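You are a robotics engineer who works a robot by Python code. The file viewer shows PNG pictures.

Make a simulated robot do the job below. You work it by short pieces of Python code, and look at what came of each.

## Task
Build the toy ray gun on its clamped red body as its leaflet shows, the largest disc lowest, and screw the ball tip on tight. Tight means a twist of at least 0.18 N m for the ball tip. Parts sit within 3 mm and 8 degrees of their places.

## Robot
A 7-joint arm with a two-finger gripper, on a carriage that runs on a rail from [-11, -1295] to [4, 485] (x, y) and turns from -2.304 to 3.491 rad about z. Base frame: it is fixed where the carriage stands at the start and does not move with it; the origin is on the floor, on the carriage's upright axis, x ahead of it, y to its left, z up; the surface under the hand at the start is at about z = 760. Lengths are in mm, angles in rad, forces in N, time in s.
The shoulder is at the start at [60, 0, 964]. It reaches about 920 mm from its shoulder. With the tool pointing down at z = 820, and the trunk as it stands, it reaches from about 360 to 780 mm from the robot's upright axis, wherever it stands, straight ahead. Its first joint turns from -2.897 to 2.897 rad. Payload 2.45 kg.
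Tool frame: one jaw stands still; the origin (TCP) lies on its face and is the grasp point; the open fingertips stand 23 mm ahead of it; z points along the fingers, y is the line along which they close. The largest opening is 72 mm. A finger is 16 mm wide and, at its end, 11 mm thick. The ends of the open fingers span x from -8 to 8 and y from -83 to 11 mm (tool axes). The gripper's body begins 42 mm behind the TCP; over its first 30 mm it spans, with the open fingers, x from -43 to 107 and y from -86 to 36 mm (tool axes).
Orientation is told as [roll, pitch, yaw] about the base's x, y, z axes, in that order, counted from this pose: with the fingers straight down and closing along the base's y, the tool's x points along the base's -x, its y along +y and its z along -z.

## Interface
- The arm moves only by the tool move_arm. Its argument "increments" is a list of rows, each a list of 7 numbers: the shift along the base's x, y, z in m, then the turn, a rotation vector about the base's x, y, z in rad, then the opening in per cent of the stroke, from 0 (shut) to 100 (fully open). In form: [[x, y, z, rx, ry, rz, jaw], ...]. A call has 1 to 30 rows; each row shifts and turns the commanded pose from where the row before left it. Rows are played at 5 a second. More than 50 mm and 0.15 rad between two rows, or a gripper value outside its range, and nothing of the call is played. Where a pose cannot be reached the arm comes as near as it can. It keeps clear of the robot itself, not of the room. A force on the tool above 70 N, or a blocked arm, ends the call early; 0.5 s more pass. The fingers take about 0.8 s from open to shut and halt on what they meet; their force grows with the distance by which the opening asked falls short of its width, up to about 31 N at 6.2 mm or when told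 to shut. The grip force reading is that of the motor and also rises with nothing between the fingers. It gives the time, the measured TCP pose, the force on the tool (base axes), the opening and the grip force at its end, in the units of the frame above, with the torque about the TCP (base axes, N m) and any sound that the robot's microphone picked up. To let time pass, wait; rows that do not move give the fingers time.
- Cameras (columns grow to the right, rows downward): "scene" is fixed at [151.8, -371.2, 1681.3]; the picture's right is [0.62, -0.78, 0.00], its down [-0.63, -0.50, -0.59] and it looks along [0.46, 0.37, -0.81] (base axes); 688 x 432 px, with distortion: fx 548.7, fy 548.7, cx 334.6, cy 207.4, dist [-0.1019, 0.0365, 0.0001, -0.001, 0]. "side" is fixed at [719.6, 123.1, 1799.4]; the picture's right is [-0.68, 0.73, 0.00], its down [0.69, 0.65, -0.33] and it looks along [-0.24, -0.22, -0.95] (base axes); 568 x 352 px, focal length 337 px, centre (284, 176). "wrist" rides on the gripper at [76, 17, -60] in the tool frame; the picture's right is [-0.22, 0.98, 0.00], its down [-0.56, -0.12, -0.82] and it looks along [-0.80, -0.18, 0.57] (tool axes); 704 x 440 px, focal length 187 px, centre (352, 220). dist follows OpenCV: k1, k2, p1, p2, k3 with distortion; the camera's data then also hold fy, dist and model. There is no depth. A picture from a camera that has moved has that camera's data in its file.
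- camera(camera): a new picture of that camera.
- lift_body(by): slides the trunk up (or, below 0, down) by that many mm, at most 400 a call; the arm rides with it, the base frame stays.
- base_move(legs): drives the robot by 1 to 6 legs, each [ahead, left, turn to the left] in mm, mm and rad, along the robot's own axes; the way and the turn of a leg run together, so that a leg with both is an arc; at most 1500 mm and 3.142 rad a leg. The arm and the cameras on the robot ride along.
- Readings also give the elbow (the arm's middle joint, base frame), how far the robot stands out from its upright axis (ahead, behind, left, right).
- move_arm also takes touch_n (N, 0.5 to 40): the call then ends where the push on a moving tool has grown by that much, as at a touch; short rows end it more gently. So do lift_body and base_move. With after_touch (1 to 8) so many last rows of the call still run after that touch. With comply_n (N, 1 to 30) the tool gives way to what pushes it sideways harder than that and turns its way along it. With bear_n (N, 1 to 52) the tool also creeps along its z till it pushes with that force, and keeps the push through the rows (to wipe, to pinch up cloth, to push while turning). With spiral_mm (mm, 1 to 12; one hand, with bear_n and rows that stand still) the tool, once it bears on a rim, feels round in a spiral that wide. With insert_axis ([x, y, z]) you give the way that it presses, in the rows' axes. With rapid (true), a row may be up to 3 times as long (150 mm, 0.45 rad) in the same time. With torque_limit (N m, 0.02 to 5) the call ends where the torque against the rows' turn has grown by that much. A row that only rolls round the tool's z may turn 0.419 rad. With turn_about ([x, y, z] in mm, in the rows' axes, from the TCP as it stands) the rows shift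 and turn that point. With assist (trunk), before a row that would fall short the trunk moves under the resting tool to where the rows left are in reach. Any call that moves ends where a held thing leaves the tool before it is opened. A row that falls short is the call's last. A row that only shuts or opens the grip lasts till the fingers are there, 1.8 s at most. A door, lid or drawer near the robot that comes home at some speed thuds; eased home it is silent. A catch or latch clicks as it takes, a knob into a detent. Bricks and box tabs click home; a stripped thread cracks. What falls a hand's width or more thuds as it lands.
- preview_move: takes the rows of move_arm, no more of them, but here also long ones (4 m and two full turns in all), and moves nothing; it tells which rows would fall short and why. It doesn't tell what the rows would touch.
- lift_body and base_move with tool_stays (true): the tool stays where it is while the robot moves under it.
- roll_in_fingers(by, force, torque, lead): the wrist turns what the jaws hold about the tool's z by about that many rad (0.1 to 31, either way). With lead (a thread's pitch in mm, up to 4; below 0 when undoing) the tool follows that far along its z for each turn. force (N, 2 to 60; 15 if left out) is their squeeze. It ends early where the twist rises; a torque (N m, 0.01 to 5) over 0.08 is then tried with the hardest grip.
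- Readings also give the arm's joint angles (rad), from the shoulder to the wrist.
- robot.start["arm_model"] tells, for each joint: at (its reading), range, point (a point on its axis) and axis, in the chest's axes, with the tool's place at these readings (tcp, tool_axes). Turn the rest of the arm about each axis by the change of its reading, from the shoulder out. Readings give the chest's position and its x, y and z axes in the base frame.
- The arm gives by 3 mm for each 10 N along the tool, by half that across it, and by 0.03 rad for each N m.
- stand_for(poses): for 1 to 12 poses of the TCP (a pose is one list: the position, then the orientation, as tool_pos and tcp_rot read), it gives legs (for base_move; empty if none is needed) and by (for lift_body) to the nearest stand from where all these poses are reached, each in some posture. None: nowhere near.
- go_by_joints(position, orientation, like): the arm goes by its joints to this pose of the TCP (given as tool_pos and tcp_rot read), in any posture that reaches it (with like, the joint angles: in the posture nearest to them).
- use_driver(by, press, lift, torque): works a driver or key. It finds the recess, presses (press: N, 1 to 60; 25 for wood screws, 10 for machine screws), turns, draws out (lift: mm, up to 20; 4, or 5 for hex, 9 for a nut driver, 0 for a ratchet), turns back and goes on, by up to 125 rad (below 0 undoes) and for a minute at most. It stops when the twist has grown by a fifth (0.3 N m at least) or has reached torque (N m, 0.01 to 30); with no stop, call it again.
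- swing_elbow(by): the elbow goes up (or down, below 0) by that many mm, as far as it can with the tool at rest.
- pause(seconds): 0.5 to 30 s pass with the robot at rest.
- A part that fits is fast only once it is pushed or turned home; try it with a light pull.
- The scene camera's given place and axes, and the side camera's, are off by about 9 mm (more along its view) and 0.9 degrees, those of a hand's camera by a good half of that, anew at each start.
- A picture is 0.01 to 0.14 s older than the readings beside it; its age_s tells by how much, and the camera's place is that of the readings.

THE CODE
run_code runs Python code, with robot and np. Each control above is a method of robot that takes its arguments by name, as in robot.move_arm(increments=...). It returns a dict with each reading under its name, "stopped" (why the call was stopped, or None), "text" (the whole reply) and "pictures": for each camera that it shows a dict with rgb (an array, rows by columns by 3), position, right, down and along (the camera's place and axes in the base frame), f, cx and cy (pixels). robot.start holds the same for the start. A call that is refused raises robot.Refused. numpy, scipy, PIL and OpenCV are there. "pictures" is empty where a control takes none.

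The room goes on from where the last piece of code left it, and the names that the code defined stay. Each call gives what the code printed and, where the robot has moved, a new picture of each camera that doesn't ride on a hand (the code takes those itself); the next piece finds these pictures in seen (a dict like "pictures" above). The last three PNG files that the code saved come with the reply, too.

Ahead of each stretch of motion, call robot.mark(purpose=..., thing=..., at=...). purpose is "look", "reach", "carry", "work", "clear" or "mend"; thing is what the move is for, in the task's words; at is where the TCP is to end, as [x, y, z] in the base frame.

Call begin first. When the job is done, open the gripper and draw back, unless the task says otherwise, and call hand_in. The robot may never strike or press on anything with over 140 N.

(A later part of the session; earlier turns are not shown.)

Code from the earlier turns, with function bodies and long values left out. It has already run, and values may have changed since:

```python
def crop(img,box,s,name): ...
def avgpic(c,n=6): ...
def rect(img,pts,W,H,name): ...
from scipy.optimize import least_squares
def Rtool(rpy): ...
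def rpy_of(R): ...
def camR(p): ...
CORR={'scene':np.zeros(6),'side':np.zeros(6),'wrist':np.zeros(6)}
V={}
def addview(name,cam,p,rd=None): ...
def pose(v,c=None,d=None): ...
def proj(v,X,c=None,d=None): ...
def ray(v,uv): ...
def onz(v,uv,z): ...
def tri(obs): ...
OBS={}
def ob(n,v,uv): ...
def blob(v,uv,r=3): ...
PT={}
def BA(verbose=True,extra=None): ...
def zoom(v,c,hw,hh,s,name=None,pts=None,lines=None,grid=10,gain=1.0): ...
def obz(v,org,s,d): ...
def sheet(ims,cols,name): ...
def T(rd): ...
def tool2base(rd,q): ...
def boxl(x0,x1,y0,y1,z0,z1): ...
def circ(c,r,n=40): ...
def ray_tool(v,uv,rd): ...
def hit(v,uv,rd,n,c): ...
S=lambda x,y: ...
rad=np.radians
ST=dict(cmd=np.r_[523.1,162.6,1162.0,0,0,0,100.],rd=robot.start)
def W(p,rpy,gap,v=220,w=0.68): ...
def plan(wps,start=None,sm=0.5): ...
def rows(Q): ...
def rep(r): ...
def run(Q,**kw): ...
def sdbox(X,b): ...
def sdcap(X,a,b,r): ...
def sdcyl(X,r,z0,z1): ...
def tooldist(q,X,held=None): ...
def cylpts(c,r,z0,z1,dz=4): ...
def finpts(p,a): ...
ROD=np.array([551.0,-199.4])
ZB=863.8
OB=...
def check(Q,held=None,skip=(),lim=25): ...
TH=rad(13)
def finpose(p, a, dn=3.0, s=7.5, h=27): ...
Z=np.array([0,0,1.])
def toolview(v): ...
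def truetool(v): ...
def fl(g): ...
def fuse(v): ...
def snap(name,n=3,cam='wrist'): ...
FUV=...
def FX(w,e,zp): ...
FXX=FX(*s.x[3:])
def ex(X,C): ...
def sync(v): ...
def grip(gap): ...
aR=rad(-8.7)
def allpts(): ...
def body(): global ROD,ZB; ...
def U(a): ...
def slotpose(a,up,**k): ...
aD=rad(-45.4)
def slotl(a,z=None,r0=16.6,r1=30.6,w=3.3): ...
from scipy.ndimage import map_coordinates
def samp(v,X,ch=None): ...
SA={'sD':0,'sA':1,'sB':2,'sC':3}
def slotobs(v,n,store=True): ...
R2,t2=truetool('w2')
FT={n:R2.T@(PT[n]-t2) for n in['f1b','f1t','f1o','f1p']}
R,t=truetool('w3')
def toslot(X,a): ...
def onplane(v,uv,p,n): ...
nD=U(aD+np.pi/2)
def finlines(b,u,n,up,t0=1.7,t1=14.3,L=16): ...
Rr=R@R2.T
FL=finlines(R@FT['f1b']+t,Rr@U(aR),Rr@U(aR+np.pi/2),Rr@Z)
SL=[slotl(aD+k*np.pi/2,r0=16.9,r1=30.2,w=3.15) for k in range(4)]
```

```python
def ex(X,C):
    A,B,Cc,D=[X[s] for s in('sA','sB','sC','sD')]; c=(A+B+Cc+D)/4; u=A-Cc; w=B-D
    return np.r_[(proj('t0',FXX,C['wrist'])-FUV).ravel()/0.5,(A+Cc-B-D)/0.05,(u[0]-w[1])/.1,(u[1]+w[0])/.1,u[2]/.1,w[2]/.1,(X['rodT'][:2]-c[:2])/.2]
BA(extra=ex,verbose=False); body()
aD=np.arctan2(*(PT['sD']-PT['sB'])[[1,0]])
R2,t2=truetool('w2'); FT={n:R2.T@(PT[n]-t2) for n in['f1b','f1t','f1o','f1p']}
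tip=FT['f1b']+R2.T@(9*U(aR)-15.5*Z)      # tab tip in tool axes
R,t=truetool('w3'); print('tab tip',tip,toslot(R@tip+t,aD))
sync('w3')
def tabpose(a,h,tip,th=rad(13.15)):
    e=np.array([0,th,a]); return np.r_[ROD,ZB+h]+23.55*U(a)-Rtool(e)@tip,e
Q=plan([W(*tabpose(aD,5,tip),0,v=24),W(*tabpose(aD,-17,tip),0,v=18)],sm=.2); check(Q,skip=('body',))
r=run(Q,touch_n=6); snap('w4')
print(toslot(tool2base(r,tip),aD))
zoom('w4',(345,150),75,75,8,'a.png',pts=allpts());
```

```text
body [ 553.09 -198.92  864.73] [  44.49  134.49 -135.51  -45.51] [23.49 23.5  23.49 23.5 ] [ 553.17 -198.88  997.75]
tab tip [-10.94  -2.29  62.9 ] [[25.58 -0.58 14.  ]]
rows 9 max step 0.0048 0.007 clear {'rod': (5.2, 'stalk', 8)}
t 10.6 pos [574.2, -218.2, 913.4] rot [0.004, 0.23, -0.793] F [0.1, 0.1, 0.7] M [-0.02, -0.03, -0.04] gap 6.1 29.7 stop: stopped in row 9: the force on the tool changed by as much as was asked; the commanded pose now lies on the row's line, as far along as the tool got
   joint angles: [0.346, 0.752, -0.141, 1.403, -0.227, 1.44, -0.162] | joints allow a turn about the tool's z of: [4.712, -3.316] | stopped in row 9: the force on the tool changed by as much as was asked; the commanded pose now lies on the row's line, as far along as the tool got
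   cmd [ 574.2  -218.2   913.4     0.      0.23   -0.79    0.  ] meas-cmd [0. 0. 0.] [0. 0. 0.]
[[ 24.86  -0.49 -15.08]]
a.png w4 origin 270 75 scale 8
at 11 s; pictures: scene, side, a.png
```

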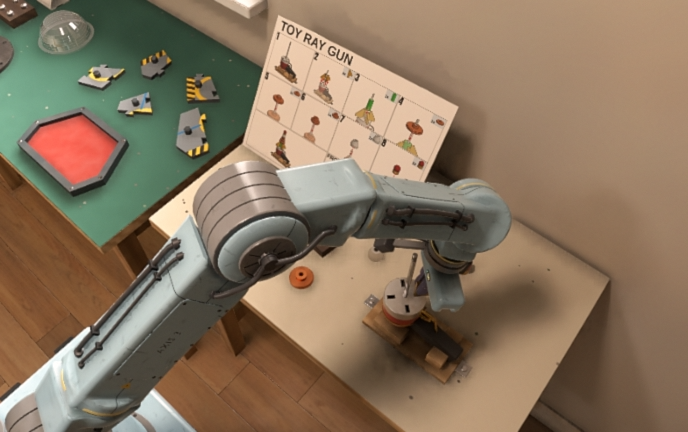

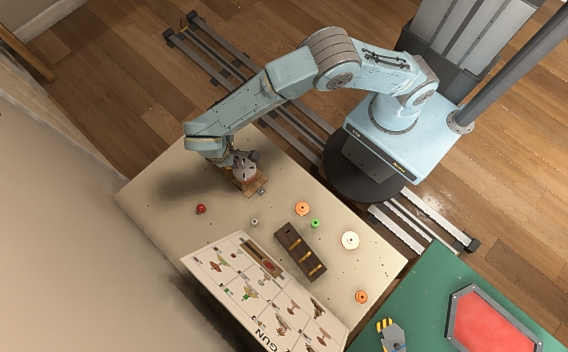

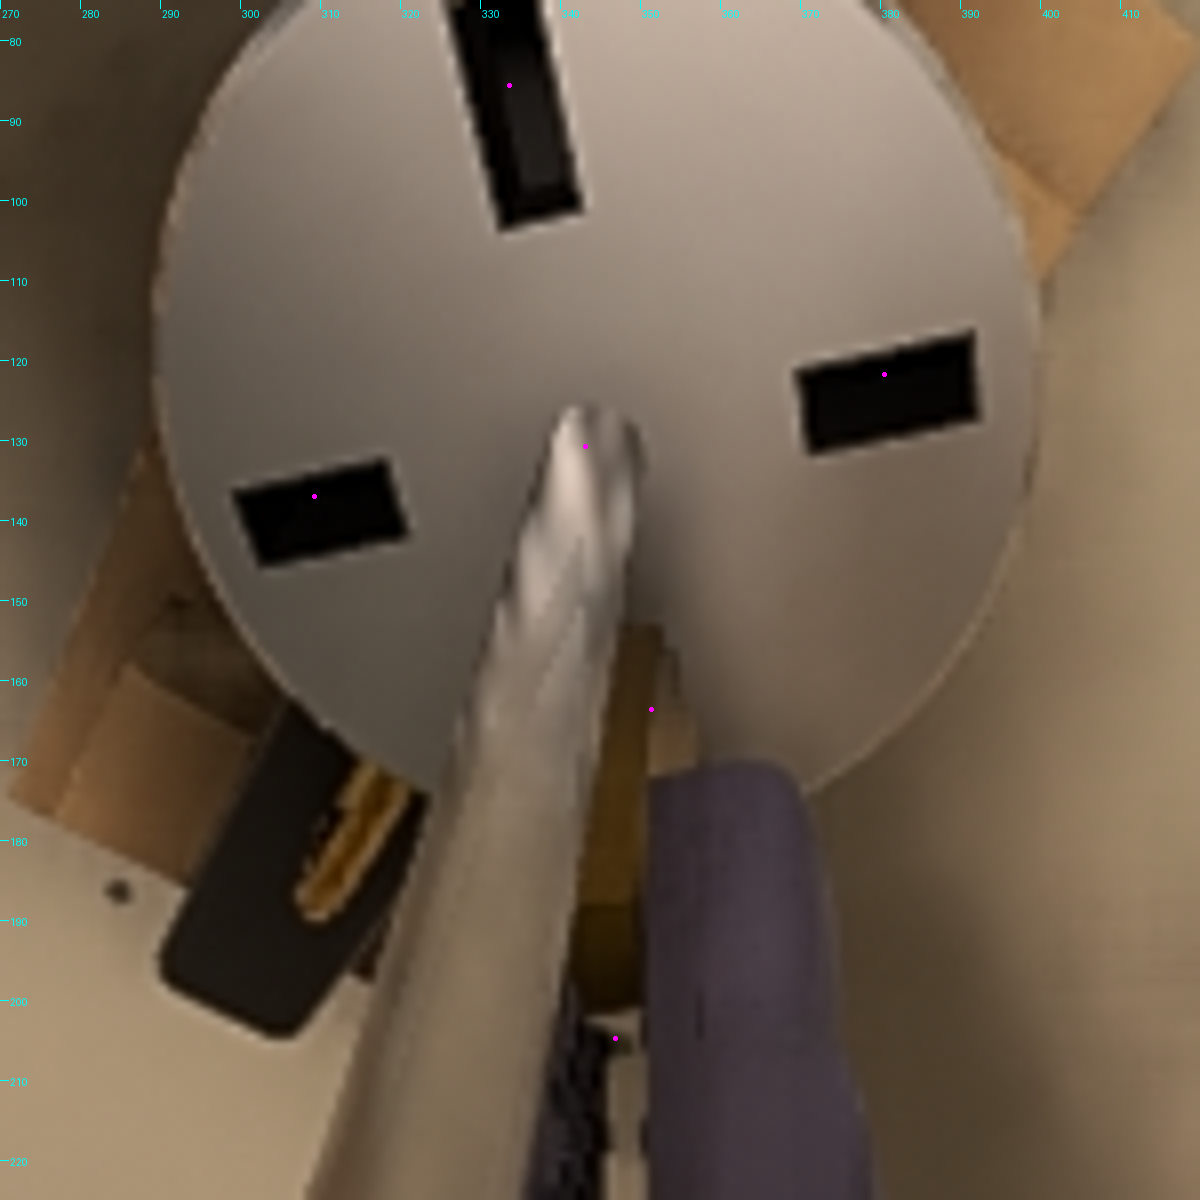

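```python
def fitview(v,verbose=True):
    names=[n for n in OBS if v in OBS[n] and n in PT]; X=np.array([PT[n] for n in names]); uv=np.array([OBS[n][v] for n in names])
    s=least_squares(lambda d:np.r_[(proj(V[v],X,None,d)-uv).ravel()/.15,d/np.array([.6,.6,.6,.0015,.0015,.0015])],np.zeros(6),x_scale='jac')
    V[v]['d']=s.x; R,t=truetool(v)
    if verbose: print(v,'fit',t,np.degrees(rpy_of(R)),'res px',np.abs(s.fun[:-6]*.15).max().round(2),'d',s.x[:3])
    return R,t
for n in('sA','sB','sC'): slotobs('w4',n)
R,t=fitview('w4'); print(toslot(R@tip+t,aD),toslot(R@FT['f1b']+t,aD)); sync('w4')
robot.mark(purpose='work',thing='first fin',at=[float(x) for x in ST['cmd'][:3]])
r=run(np.array([ST['cmd']]*4),bear_n=18,insert_axis=[0,0,-1]); snap('w5')
for n in('sA','sB','sC'): slotobs('w5',n)
R,t=fitview('w5'); print(toslot(R@tip+t,aD),toslot(R@FT['f1b']+t,aD))
sheet([zoom('w4',(348,175),30,40,12,gain=1.8),zoom('w5',(348,175),30,40,12,gain=1.8)],2,'a.png')
```

```text
w4 sA shift [ 1.19 -1.04 -0.  ] size [13.43  6.38] ang 0.0
w4 sB shift [ 1.09 -1.01  0.  ] size [13.57  6.33] ang 0.0
w4 sC shift [ 1.09 -1.05 -0.  ] size [13.37  6.31] ang 0.1
w4 fit [ 573.14 -216.84  912.69] [  0.18  13.2  -45.42] res px 0.06 d [-0.99  0.88 -0.23]
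[[ 23.12  -0.36 -15.79]] [[14.18 -0.47 -0.25]]
t 11.3 pos [574.1, -218.3, 913.3] rot [0.005, 0.23, -0.793] F [0.5, -0.1, 17.8] M [-0.08, 0.0, -0.01] gap 6.1 29.8 stop: None
   mean force: [0.73, -0.84, 13.23] | joint angles: [0.346, 0.756, -0.141, 1.4, -0.227, 1.442, -0.164] | joints allow a turn about the tool's z of: [4.712, -3.316]
   cmd [ 573.14 -216.84  912.69    0.      0.23   -0.79    0.  ] meas-cmd [ 0.96 -1.46  0.61] [ 0.11 -0.02 -0.01]
w5 sA shift [ 1.17 -1.07 -0.  ] size [13.41  6.38] ang 0.0
w5 sB shift [ 1.09 -1.04  0.  ] size [13.59  6.33] ang 0.0
w5 sC shift [ 1.08 -1.08 -0.  ] size [13.38  6.33] ang -0.3
w5 fit [ 573.1  -216.93  912.6 ] [  0.26  13.24 -45.42] res px 0.06 d [-0.99  0.91 -0.21]
[[ 23.11  -0.35 -15.88]] [[14.18 -0.48 -0.34]]
None w4 origin 318 135 scale 12
None w5 origin 318 135 scale 12
at 11 s; pictures: scene, side, a.png
```

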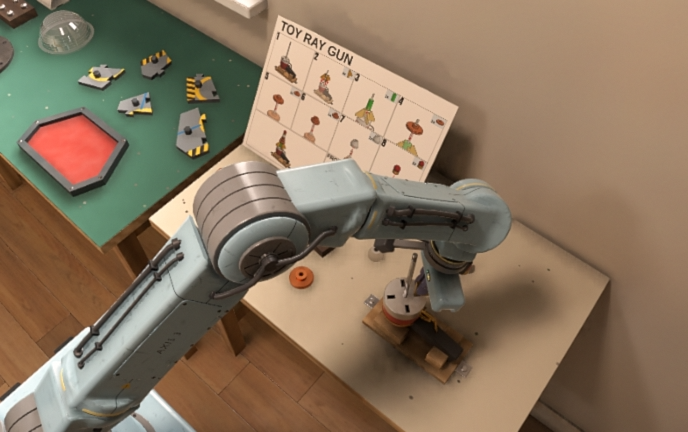

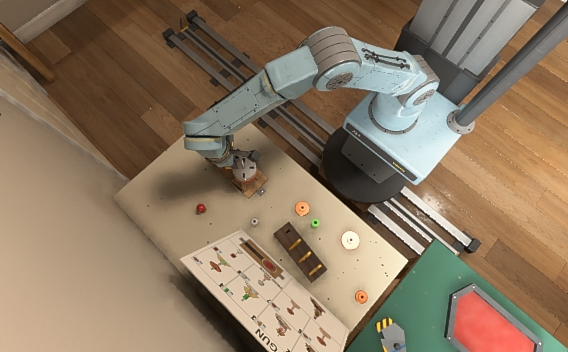

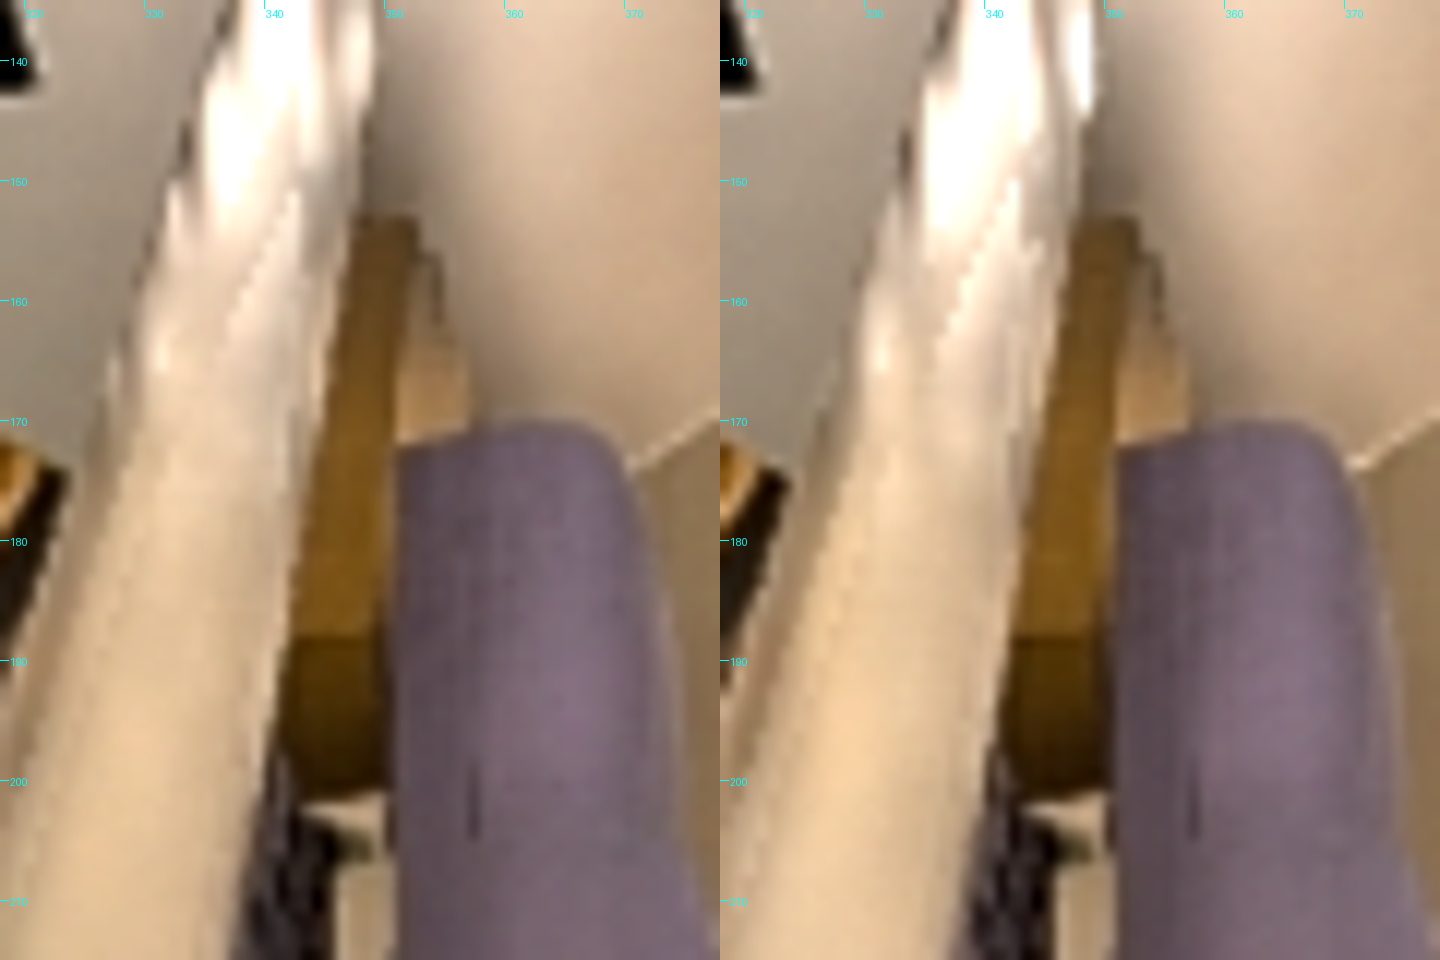

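```python
def shift(d,n=1,still=0,gap=None,**kw):
    q=ST['cmd']; e=q.copy(); e[:3]+=d
    if gap is not None: e[6]=gap/.72
    return run(np.array([q+(e-q)*k/n for k in range(n+1)]+[e]*still),**kw)
def where(v,slots,a,loc):
    snap(v)
    for n in slots: slotobs(v,n)
    R,t=fitview(v); print('in slot axes',toslot(np.array(loc)@R.T+t,a)); sync(v)
r=shift(6.4*Z,2)
where('w6',('sA','sB','sC'),aD,[tip,FT['f1b']])
```

```text
t 12.0 pos [574.2, -218.4, 913.4] rot [0.004, 0.234, -0.794] F [1.5, -1.3, 4.0] M [-0.1, -0.11, 0.0] gap 6.1 30.2 stop: None
   joint angles: [0.346, 0.754, -0.141, 1.4, -0.229, 1.445, -0.166] | joints allow a turn about the tool's z of: [4.712, -3.316]
   cmd [ 573.14 -216.84  919.09    0.      0.23   -0.79    0.  ] meas-cmd [ 1.06 -1.56 -5.69] [ 0.05  0.2  -0.07]
w6 sA shift [ 1.01 -0.48 -0.  ] size [13.48  6.38] ang -0.4
w6 sB shift [ 0.74 -0.43  0.  ] size [13.66  6.37] ang -0.0
w6 sC shift [ 0.7  -0.64 -0.  ] size [13.45  6.3 ] ang -0.2
w6 fit [ 573.25 -217.01  912.74] [  0.2   13.4  -45.48] res px 0.09 d [-0.69  0.27 -0.73]
in slot axes [[ 23.09  -0.37 -15.72]
 [ 14.2   -0.48  -0.16]]
at 12 s; pictures: scene, side
```

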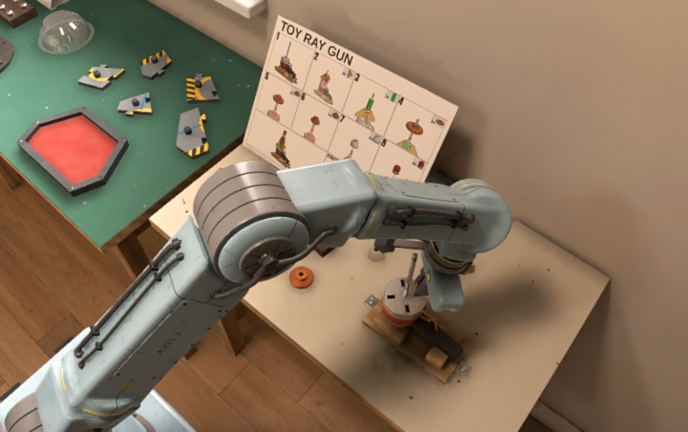

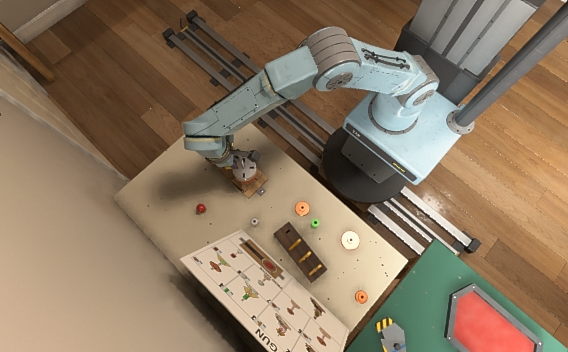

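```python
r=shift(3.2*Z,1)
where('w7',('sA','sB','sC'),aD,[tip,FT['f1b']])
sheet([zoom('w6',(348,175),30,40,12,gain=1.8),zoom('w7',(348,175),30,40,12,gain=1.8)],2,'a.png')
```

```text
t 12.5 pos [574.4, -217.8, 912.5] rot [0.004, 0.234, -0.794] F [2.4, -2.0, -1.1] M [-0.14, -0.17, 0.02] gap 6.1 29.7 stop: None
   joint angles: [0.346, 0.752, -0.141, 1.401, -0.229, 1.447, -0.166] | joints allow a turn about the tool's z of: [4.712, -3.316]
   cmd [ 573.25 -217.01  915.94    0.      0.23   -0.79    0.  ] meas-cmd [ 1.15 -0.79 -3.44] [ 0.03  0.   -0.01]
w7 sA shift [ 1.17  0.21 -0.  ] size [13.46  6.4 ] ang -0.1
w7 sB shift [0.94 0.24 0.  ] size [13.64  6.35] ang -0.2
w7 sC shift [ 0.93  0.09 -0.  ] size [13.44  6.36] ang -0.3
w7 fit [ 573.2  -216.96  913.03] [  0.18  13.38 -45.45] res px 0.07 d [-0.88 -0.31 -0.56]
in slot axes [[ 23.04  -0.39 -15.43]
 [ 14.15  -0.49   0.14]]
None w6 origin 318 135 scale 12
None w7 origin 318 135 scale 12
at 13 s; pictures: scene, side, a.png
```

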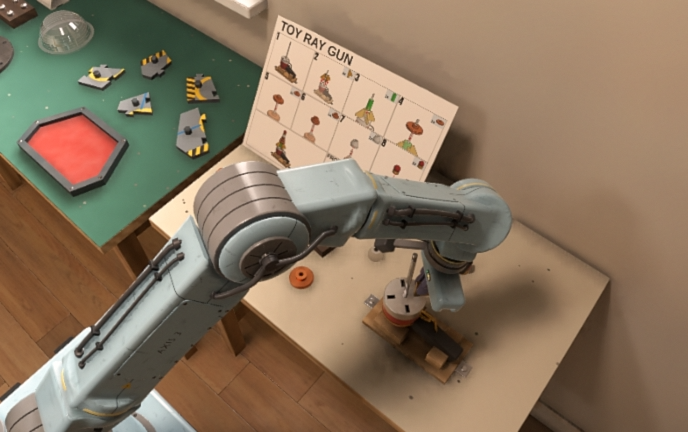

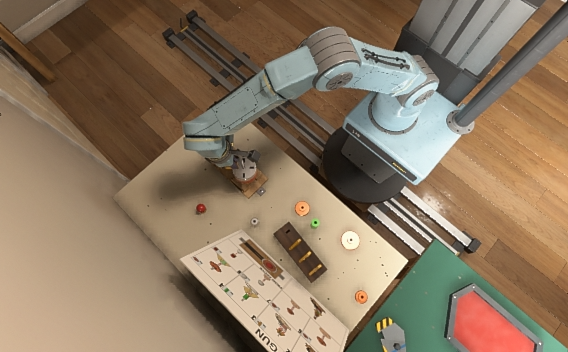

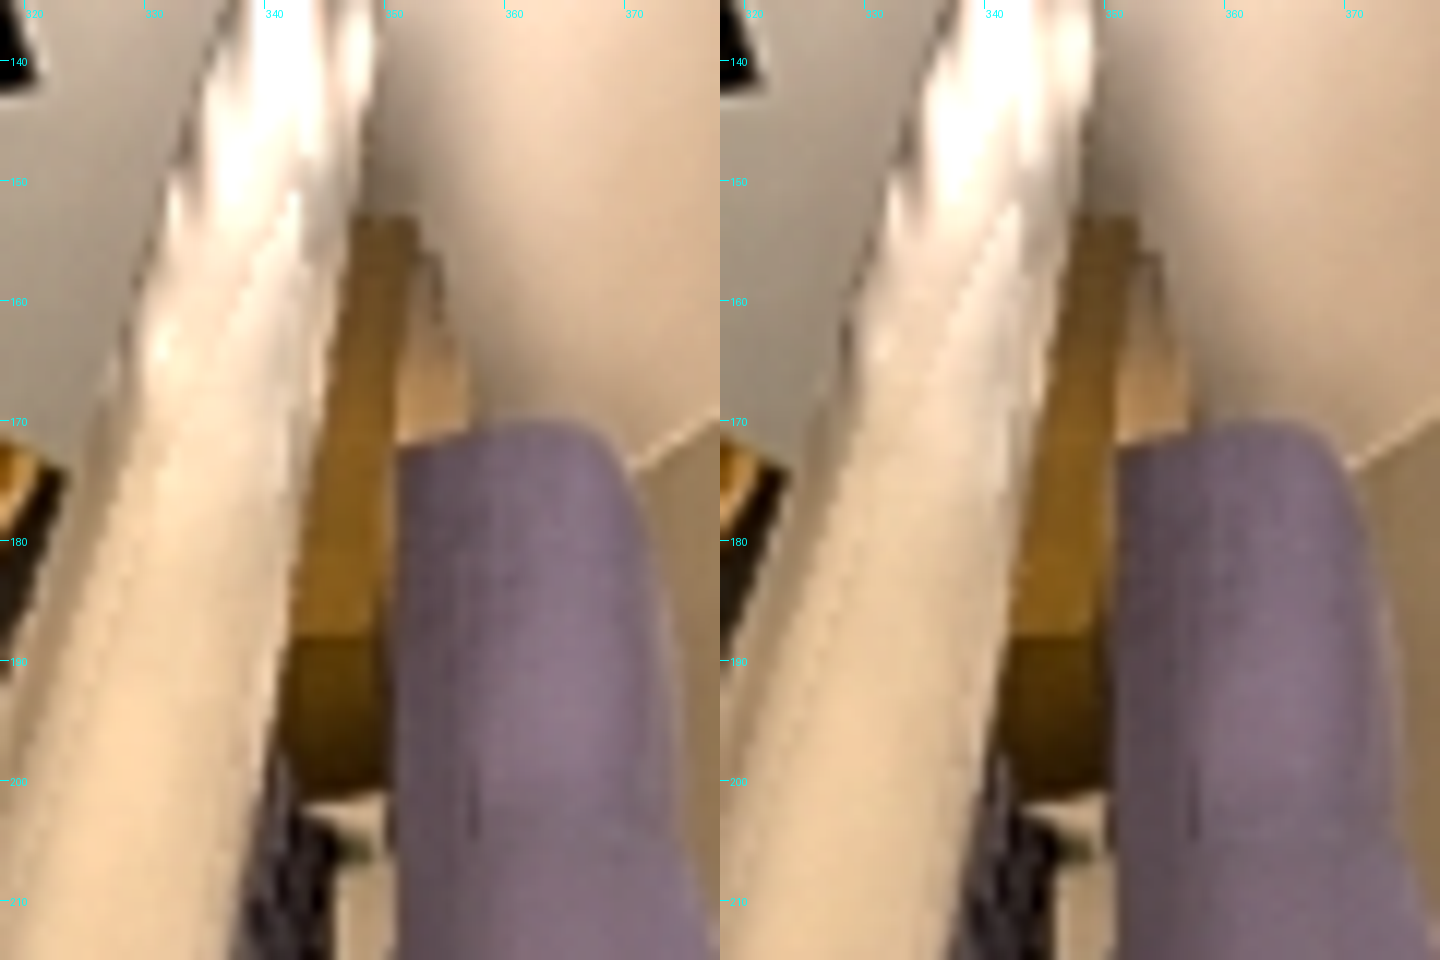

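```python
r=shift(2.0*Z+0.7*U(aD),1)
where('w8',('sA','sB','sC'),aD,[tip,FT['f1b']])
```

```text
t 13.1 pos [574.2, -218.4, 916.2] rot [0.004, 0.238, -0.795] F [0.7, -0.3, 0.9] M [-0.07, -0.03, 0.0] gap 6.1 30.0 stop: None
   joint angles: [0.347, 0.752, -0.141, 1.393, -0.234, 1.463, -0.171] | joints allow a turn about the tool's z of: [4.712, -3.316]
   cmd [ 573.69 -217.46  915.03    0.      0.23   -0.79    0.  ] meas-cmd [ 0.51 -0.94  1.17] [ 0.05  0.25 -0.1 ]
w8 sA shift [ 0.7  -0.29 -0.  ] size [13.55  6.36] ang -0.3
w8 sB shift [ 0.35 -0.27  0.  ] size [13.67  6.38] ang -0.1
w8 sC shift [ 0.31 -0.55 -0.  ] size [13.46  6.35] ang -0.5
w8 fit [ 573.45 -217.1   915.75] [  0.18  13.63 -45.49] res px 0.1 d [-0.36  0.09 -0.96]
in slot axes [[ 23.04  -0.31 -12.7 ]
 [ 14.22  -0.41   2.9 ]]
at 13 s; pictures: scene, side
```

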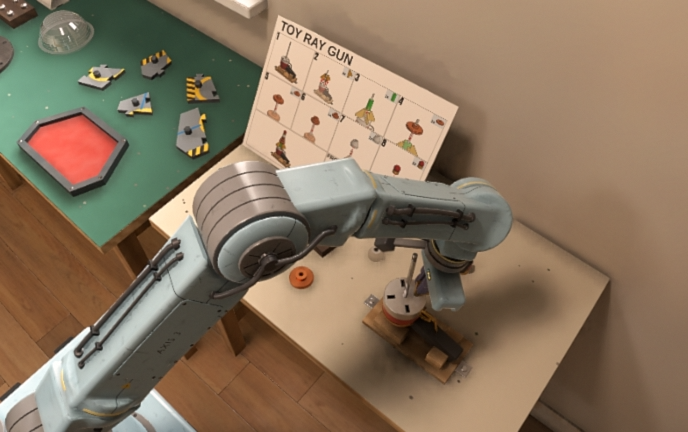

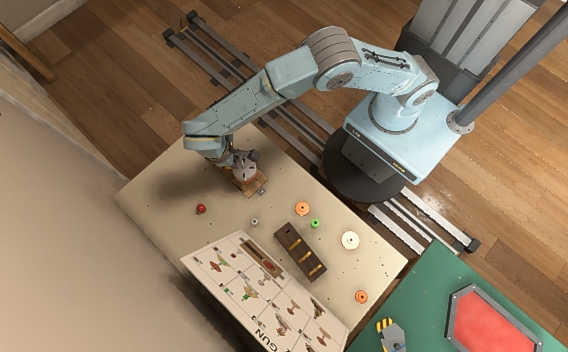

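```python
q=ST['cmd'].copy(); e=q.copy(); e[:3]+=-3.2*Z+0.3*U(aD)
r=run(np.array([q,e,e,e,e,e]),bear_n=30,insert_axis=[0,0,-1])
where('w9',('sA','sB','sC'),aD,[tip,FT['f1b']])
sheet([zoom('w4',(348,175),30,40,12,gain=1.8),zoom('w9',(348,175),30,40,12,gain=1.8)],2,'a.png')
```

```text
t 14.3 pos [574.5, -217.6, 913.6] rot [0.005, 0.233, -0.794] F [-2.6, 1.8, 33.1] M [0.0, 0.17, 0.02] gap 6.1 29.9 stop: None
   mean force: [-1.94, 1.45, 25.69] | joint angles: [0.347, 0.759, -0.14, 1.393, -0.227, 1.449, -0.168] | joints allow a turn about the tool's z of: [4.712, -3.316]
   cmd [ 573.66 -217.31  912.55    0.      0.24   -0.79    0.  ] meas-cmd [ 0.84 -0.29  1.05] [ 0.1  -0.28 -0.01]
w9 sA shift [ 0.58 -0.36 -0.  ] size [13.48  6.38] ang -0.0
w9 sB shift [ 0.34 -0.33  0.  ] size [13.67  6.37] ang -0.0
w9 sC shift [ 0.32 -0.53 -0.  ] size [13.43  6.34] ang -0.4
w9 fit [ 573.27 -217.06  912.73] [  0.26  13.39 -45.49] res px 0.06 d [-0.34  0.19 -0.66]
in slot axes [[ 23.16  -0.32 -15.73]
 [ 14.26  -0.44  -0.17]]
None w4 origin 318 135 scale 12
None w9 origin 318 135 scale 12
at 14 s; pictures: scene, side, a.png
```

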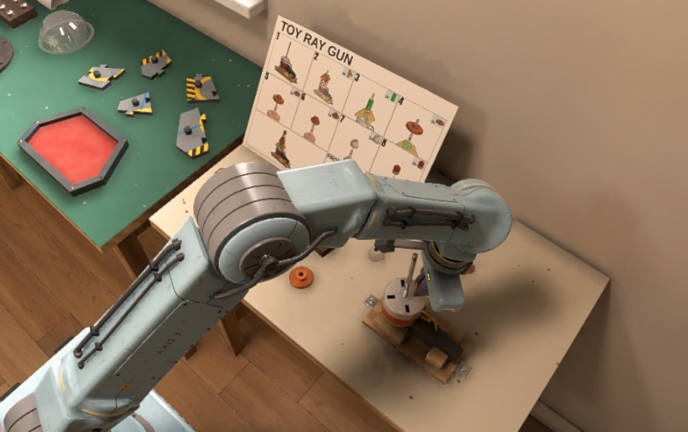

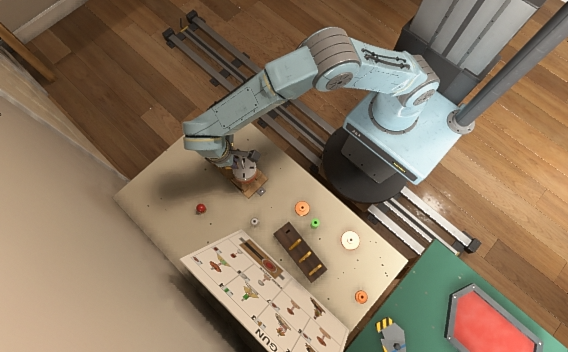

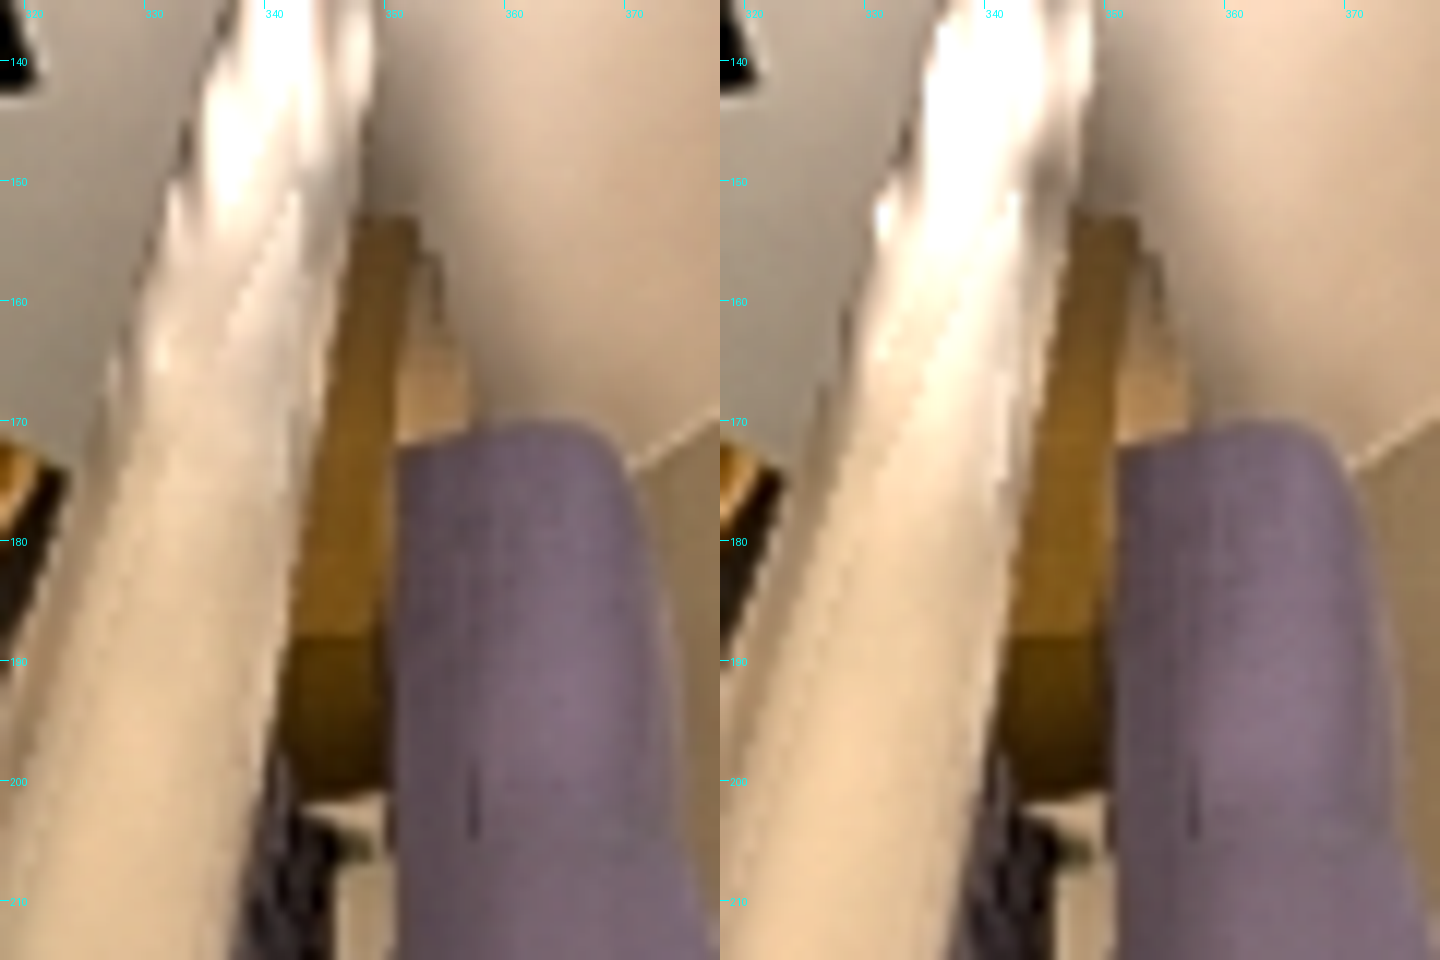

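```python
qseat=ST['cmd'].copy()
robot.mark(purpose='clear',thing='first fin',at=[float(x) for x in qseat[:3]+20*U(aD)+60*Z])
r=shift(14.2*Z+0.3*U(aD),2)
ST['cmd']=qseat.copy(); ST['cmd'][2]-=max(0,r['force'][2]-.7)*.46
if r['force'][2]<6: r=grip(22)
```

```text
t 15.0 pos [574.5, -217.7, 913.8] rot [0.006, 0.236, -0.792] F [2.0, 0.3, -0.5] M [-0.02, -0.13, 0.0] gap 6.1 30.1 stop: None
   joint angles: [0.347, 0.754, -0.14, 1.398, -0.229, 1.45, -0.171] | joints allow a turn about the tool's z of: [4.712, -3.316]
   cmd [ 573.48 -217.27  926.93    0.      0.23   -0.79    0.  ] meas-cmd [  1.02  -0.43 -13.13] [0.08 0.14 0.11]
t 15.6 pos [574.5, -217.7, 914.1] rot [-0.003, 0.238, -0.796] F [-0.4, -0.5, -0.5] M [0.0, -0.02, -0.03] gap 22.1 0.1 stop: None
   mean force: [0.95, -0.39, 0.11] | joint angles: [0.344, 0.756, -0.143, 1.395, -0.236, 1.456, -0.166] | joints allow a turn about the tool's z of: [4.712, -3.316]
   cmd [ 573.27 -217.06  912.73    0.      0.23   -0.79   30.56] meas-cmd [ 1.23 -0.64  1.37] [-0.44  0.25 -0.12]
at 16 s; pictures: scene, side
```

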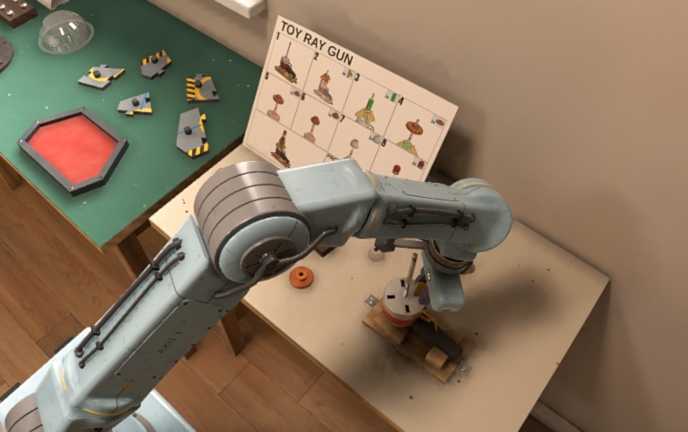

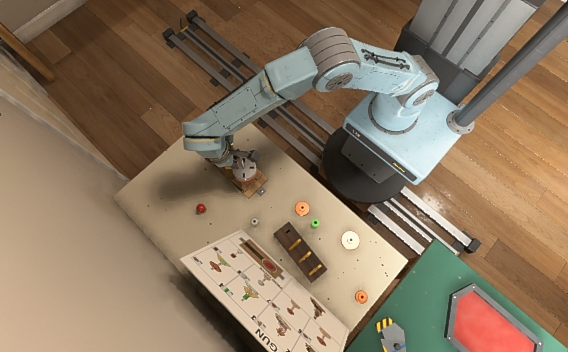

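```python
where('w10',('sA','sB','sC'),aD,[tip])
OB['pD']=finpts(np.r_[ROD,ZB]+14.5*U(aD),aD)
def rackfin(i): return np.r_[(PT['f%dt'%i][:2]+PT['f%db'%i][:2])/2,781.8]
for i in(2,3,4): OB['f%d'%i]=finpts(rackfin(i),aR); print(rackfin(i),PT['f%dt'%i])
def leave(a):
    p=ST['cmd'][:3].copy(); e=ST['cmd'][3:6].copy(); n=U(a+np.pi/2)
    return [W(p+3*n+4*Z+1*U(a),e,22,v=30),W(p+4*n+30*Z+8*U(a),e,22,v=120),W(p+4*n+62*Z+18*U(a),e,22)]
def tofin(i):
    F=rackfin(i); return [W(*finpose(F,aR,dn=9,h=27+75),22),W(*finpose(F,aR,dn=8,h=27+20),22,v=160),W(*finpose(F,aR,dn=5,h=27),22,v=60)]
Q=plan(leave(aD)+[W([604,-70,972],[0,TH,rad(-22)],22)]+tofin(2)); res=check(Q,lim=30)
```

```text
w10 sA shift [ 1.29 -0.44 -0.  ] size [13.52  6.39] ang 0.1
w10 sB shift [ 1.05 -0.43  0.  ] size [13.63  6.36] ang 0.1
w10 sC shift [ 1.02 -0.63 -0.  ] size [13.38  6.31] ang -0.2
w10 fit [ 573.29 -217.22  913.05] [ -0.17  13.7  -45.53] res px 0.08 d [-0.97  0.27 -0.68]
in slot axes [[ 22.95  -0.89 -15.38]]
[589.77  59.08 781.8 ] [589.45  58.93 825.9 ]
[596.25 103.27 781.8 ] [596.3  103.12 826.35]
[603.34 147.82 781.8 ] [603.49 147.66 825.84]
rows 16 max step 0.0431 0.109 clear {'rod': (4.9, 'mov', 4), 'body': (25.2, 'fix', 0), 'pD': (-1.3, 'fix', 0), 'f2': (2.0, 'fix', 15), 'f3': (21.7, 'fix', 13)}
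at 16 s; pictures: none, as the robot has not moved
```

```python
def leave(a,side=4):
    p=ST['cmd'][:3].copy(); e=ST['cmd'][3:6].copy(); n=U(a+np.pi/2)
    return [W(p+3.5*n+3*Z+1*U(a),e,22,v=20),W(p+4*n+30*Z+10*U(a),e,22,v=120),W(p+side*n+62*Z+24*U(a),e,22)]
Q=plan(leave(aD,14)+[W([612,-70,972],[0,TH,rad(-22)],22)]+tofin(2)); res=check(Q,lim=30); check(Q[1:],lim=10)
assert res['rod'][0]>5
robot.mark(purpose='reach',thing='second fin',at=[float(x) for x in Q[-1,:3]])
run(Q); snap('w11')
zoom('w11',(352,220),352,220,2.2,'a.png',pts=allpts(),grid=50)
zoom('w11',(385,170),75,50,10,'b.png',pts=allpts());
```

```text
rows 16 max step 0.0441 0.116 clear {'rod': (6.5, 'stalk', 0), 'body': (25.1, 'fix', 0), 'pD': (-1.3, 'fix', 0), 'f2': (2.0, 'fix', 15), 'f3': (21.6, 'fix', 13)}
rows 15 max step 0.0441 0.116 clear {'rod': (8.2, 'stalk', 0), 'pD': (-0.5, 'fix', 0), 'f2': (2.0, 'fix', 14)}
t 19.3 pos [603.8, 60.3, 832.1] rot [-0.001, 0.227, -0.153] F [0.2, -0.3, 0.5] M [0.01, -0.02, 0.02] gap 22.1 0.0 stop: None
   joint angles: [-0.077, 0.838, 0.028, 1.504, -0.286, 1.196, -0.101] | joints allow a turn about the tool's z of: [4.887, -3.316]
   cmd [603.06  62.1  831.21   0.     0.23  -0.15  30.56] meas-cmd [ 0.74 -1.8   0.89] [-0.06  0.01 -0.07]
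a.png w11 origin 0 0 scale 2.2
b.png w11 origin 310 120 scale 10
at 19 s; pictures: scene, side, a.png, b.png
```

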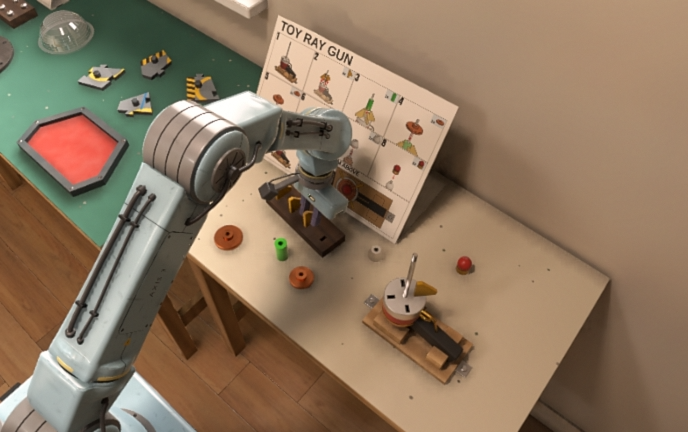

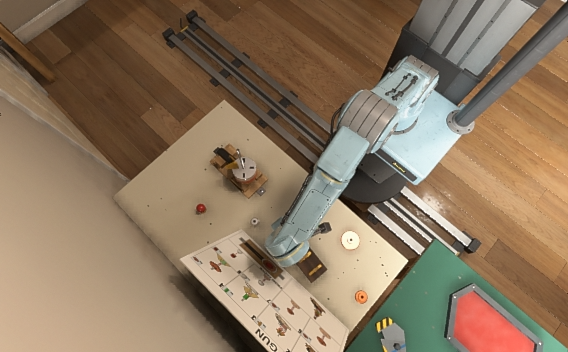

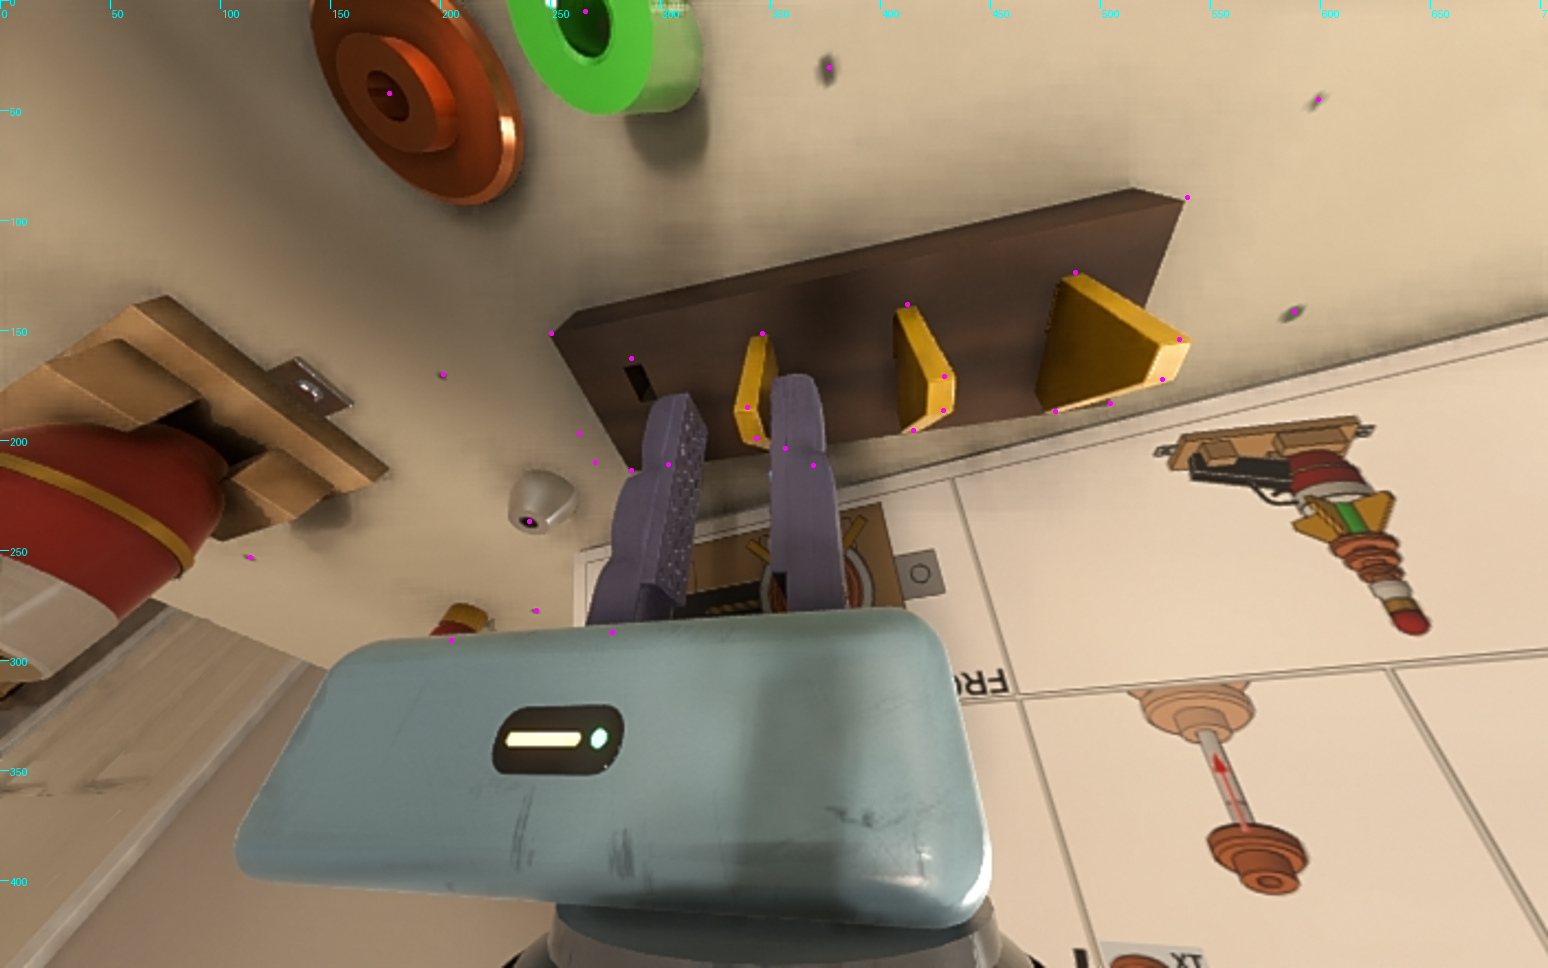

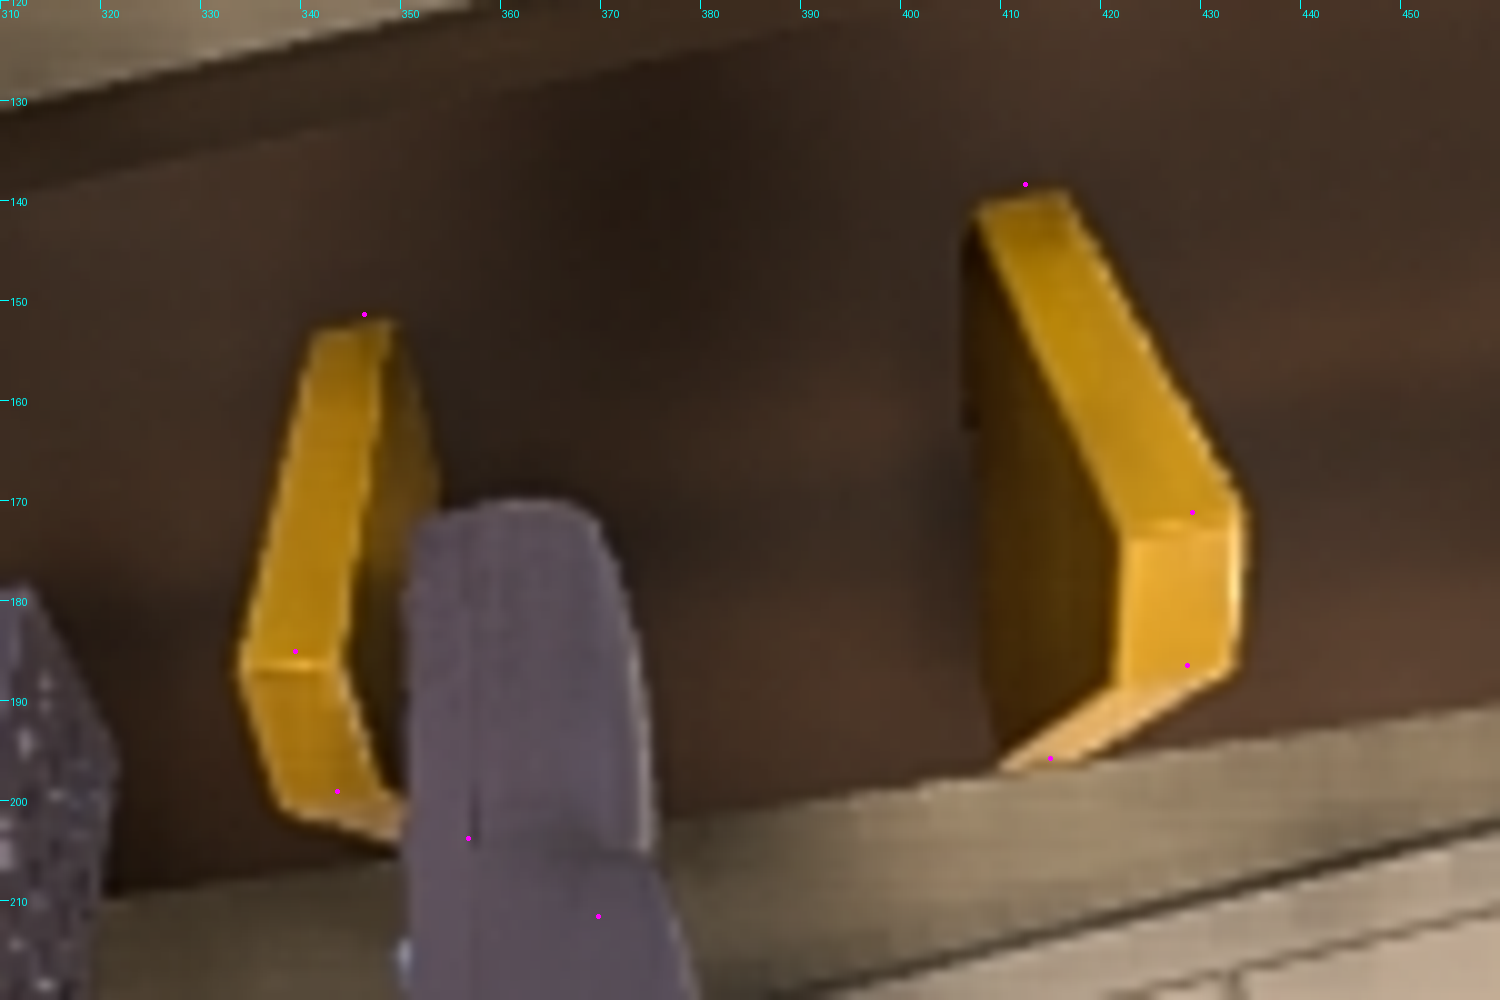

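```python
def specks(v,lst):
    for n,r_ in lst:
        q=proj(v,PT[n])[0]; b=blob(v,q,r_); ob(n,v,b); print(n,b-q,end='; ')
    print()
specks('w11',[('k1',6),('k2',6),('k6',8),('k8',4),('k11',3),('k12',3)])
obz('w11',(310,120),10,dict(f2b=(354,324),f2t=(290,663),f2o=(332,802),f3b=(1022,195),f3t=(1183,526),f3o=(1176,678),f3p=(1045,766)))
ob('dM','w11',(389/2.2,96/2.2))
R,t=fitview('w11'); print([R.T@(PT[n]-t) for n in('f2b','f2t','f2o')]); sync('w11')
def closeon(i,R,t):
    y=np.mean([(R.T@(PT['f%d%s'%(i,s)]-t))[1] for s in'bto']); q=ST['cmd'].copy(); e=q.copy(); e[:3]+=R[:,1]*(y+2.4); e[6]=14/.72; f=e.copy(); f[6]=0
    return run(np.array([q,e,f]))
r=closeon(2,R,t); snap('w12'); specks('w12',[('k1',6),('k2',6),('k6',8),('k8',4),('k11',3),('k12',3)]); R,t=fitview('w12')
print([R.T@(PT[n]-t) for n in('f2b','f2t','f2o')])
FP=[FT[n] for n in('f1b','f1t','f1o')]; V['t2']=toolview('w2')
sheet([zoom('t2',(348,178),20,32,16,gain=1.4,pts=FP),zoom('t12',(348,178),20,32,16,gain=1.4,pts=FP)],2,'a.png')
```

```text
k1 [-0.6   0.97]; k2 [-0.81  1.17]; k6 [-0.9   1.13]; k8 [-0.42  0.69]; k11 [-0.31  0.26]; k12 [-0.25  0.22]; 
w11 fit [603.38  61.49 831.38] [-0.02 12.99 -8.78] res px 0.56 d [-0.3   0.56 -0.33]
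[array([ 1.21, -4.24, 51.65]), array([11.81, -4.65,  8.35]), array([ 2.9 , -4.62,  6.23])]
t 20.1 pos [601.1, 57.2, 831.8] rot [-0.001, 0.227, -0.153] F [0.7, 0.5, 0.0] M [-0.03, 0.0, 0.0] gap 5.8 30.2 stop: None
   joint angles: [-0.072, 0.836, 0.028, 1.506, -0.288, 1.194, -0.106] | joints allow a turn about the tool's z of: [4.887, -3.316]
   cmd [603.06  59.41 831.38  -0.     0.23  -0.15   0.  ] meas-cmd [-1.96 -2.21  0.42] [-0.04  0.02  0.01]
k1 [-0.8 -0.6]; k2 [-1.17 -1.14]; k6 [-1.98 -1.07]; k8 [-1.47 -0.24]; k11 [-0.85 -0.1 ]; k12 [-1.13 -0.07]; 
w12 fit [603.3   58.81 831.49] [-0.03 12.95 -8.8 ] res px 0.08 d [ 0.77  0.87 -0.18]
[array([ 1.54, -1.58, 51.83]), array([12.11, -2.  ,  8.51]), array([ 3.2 , -1.96,  6.4 ])]
None t2 origin 328 146 scale 16
None t12 origin 328 146 scale 16
at 20 s; pictures: scene, side, a.png
```

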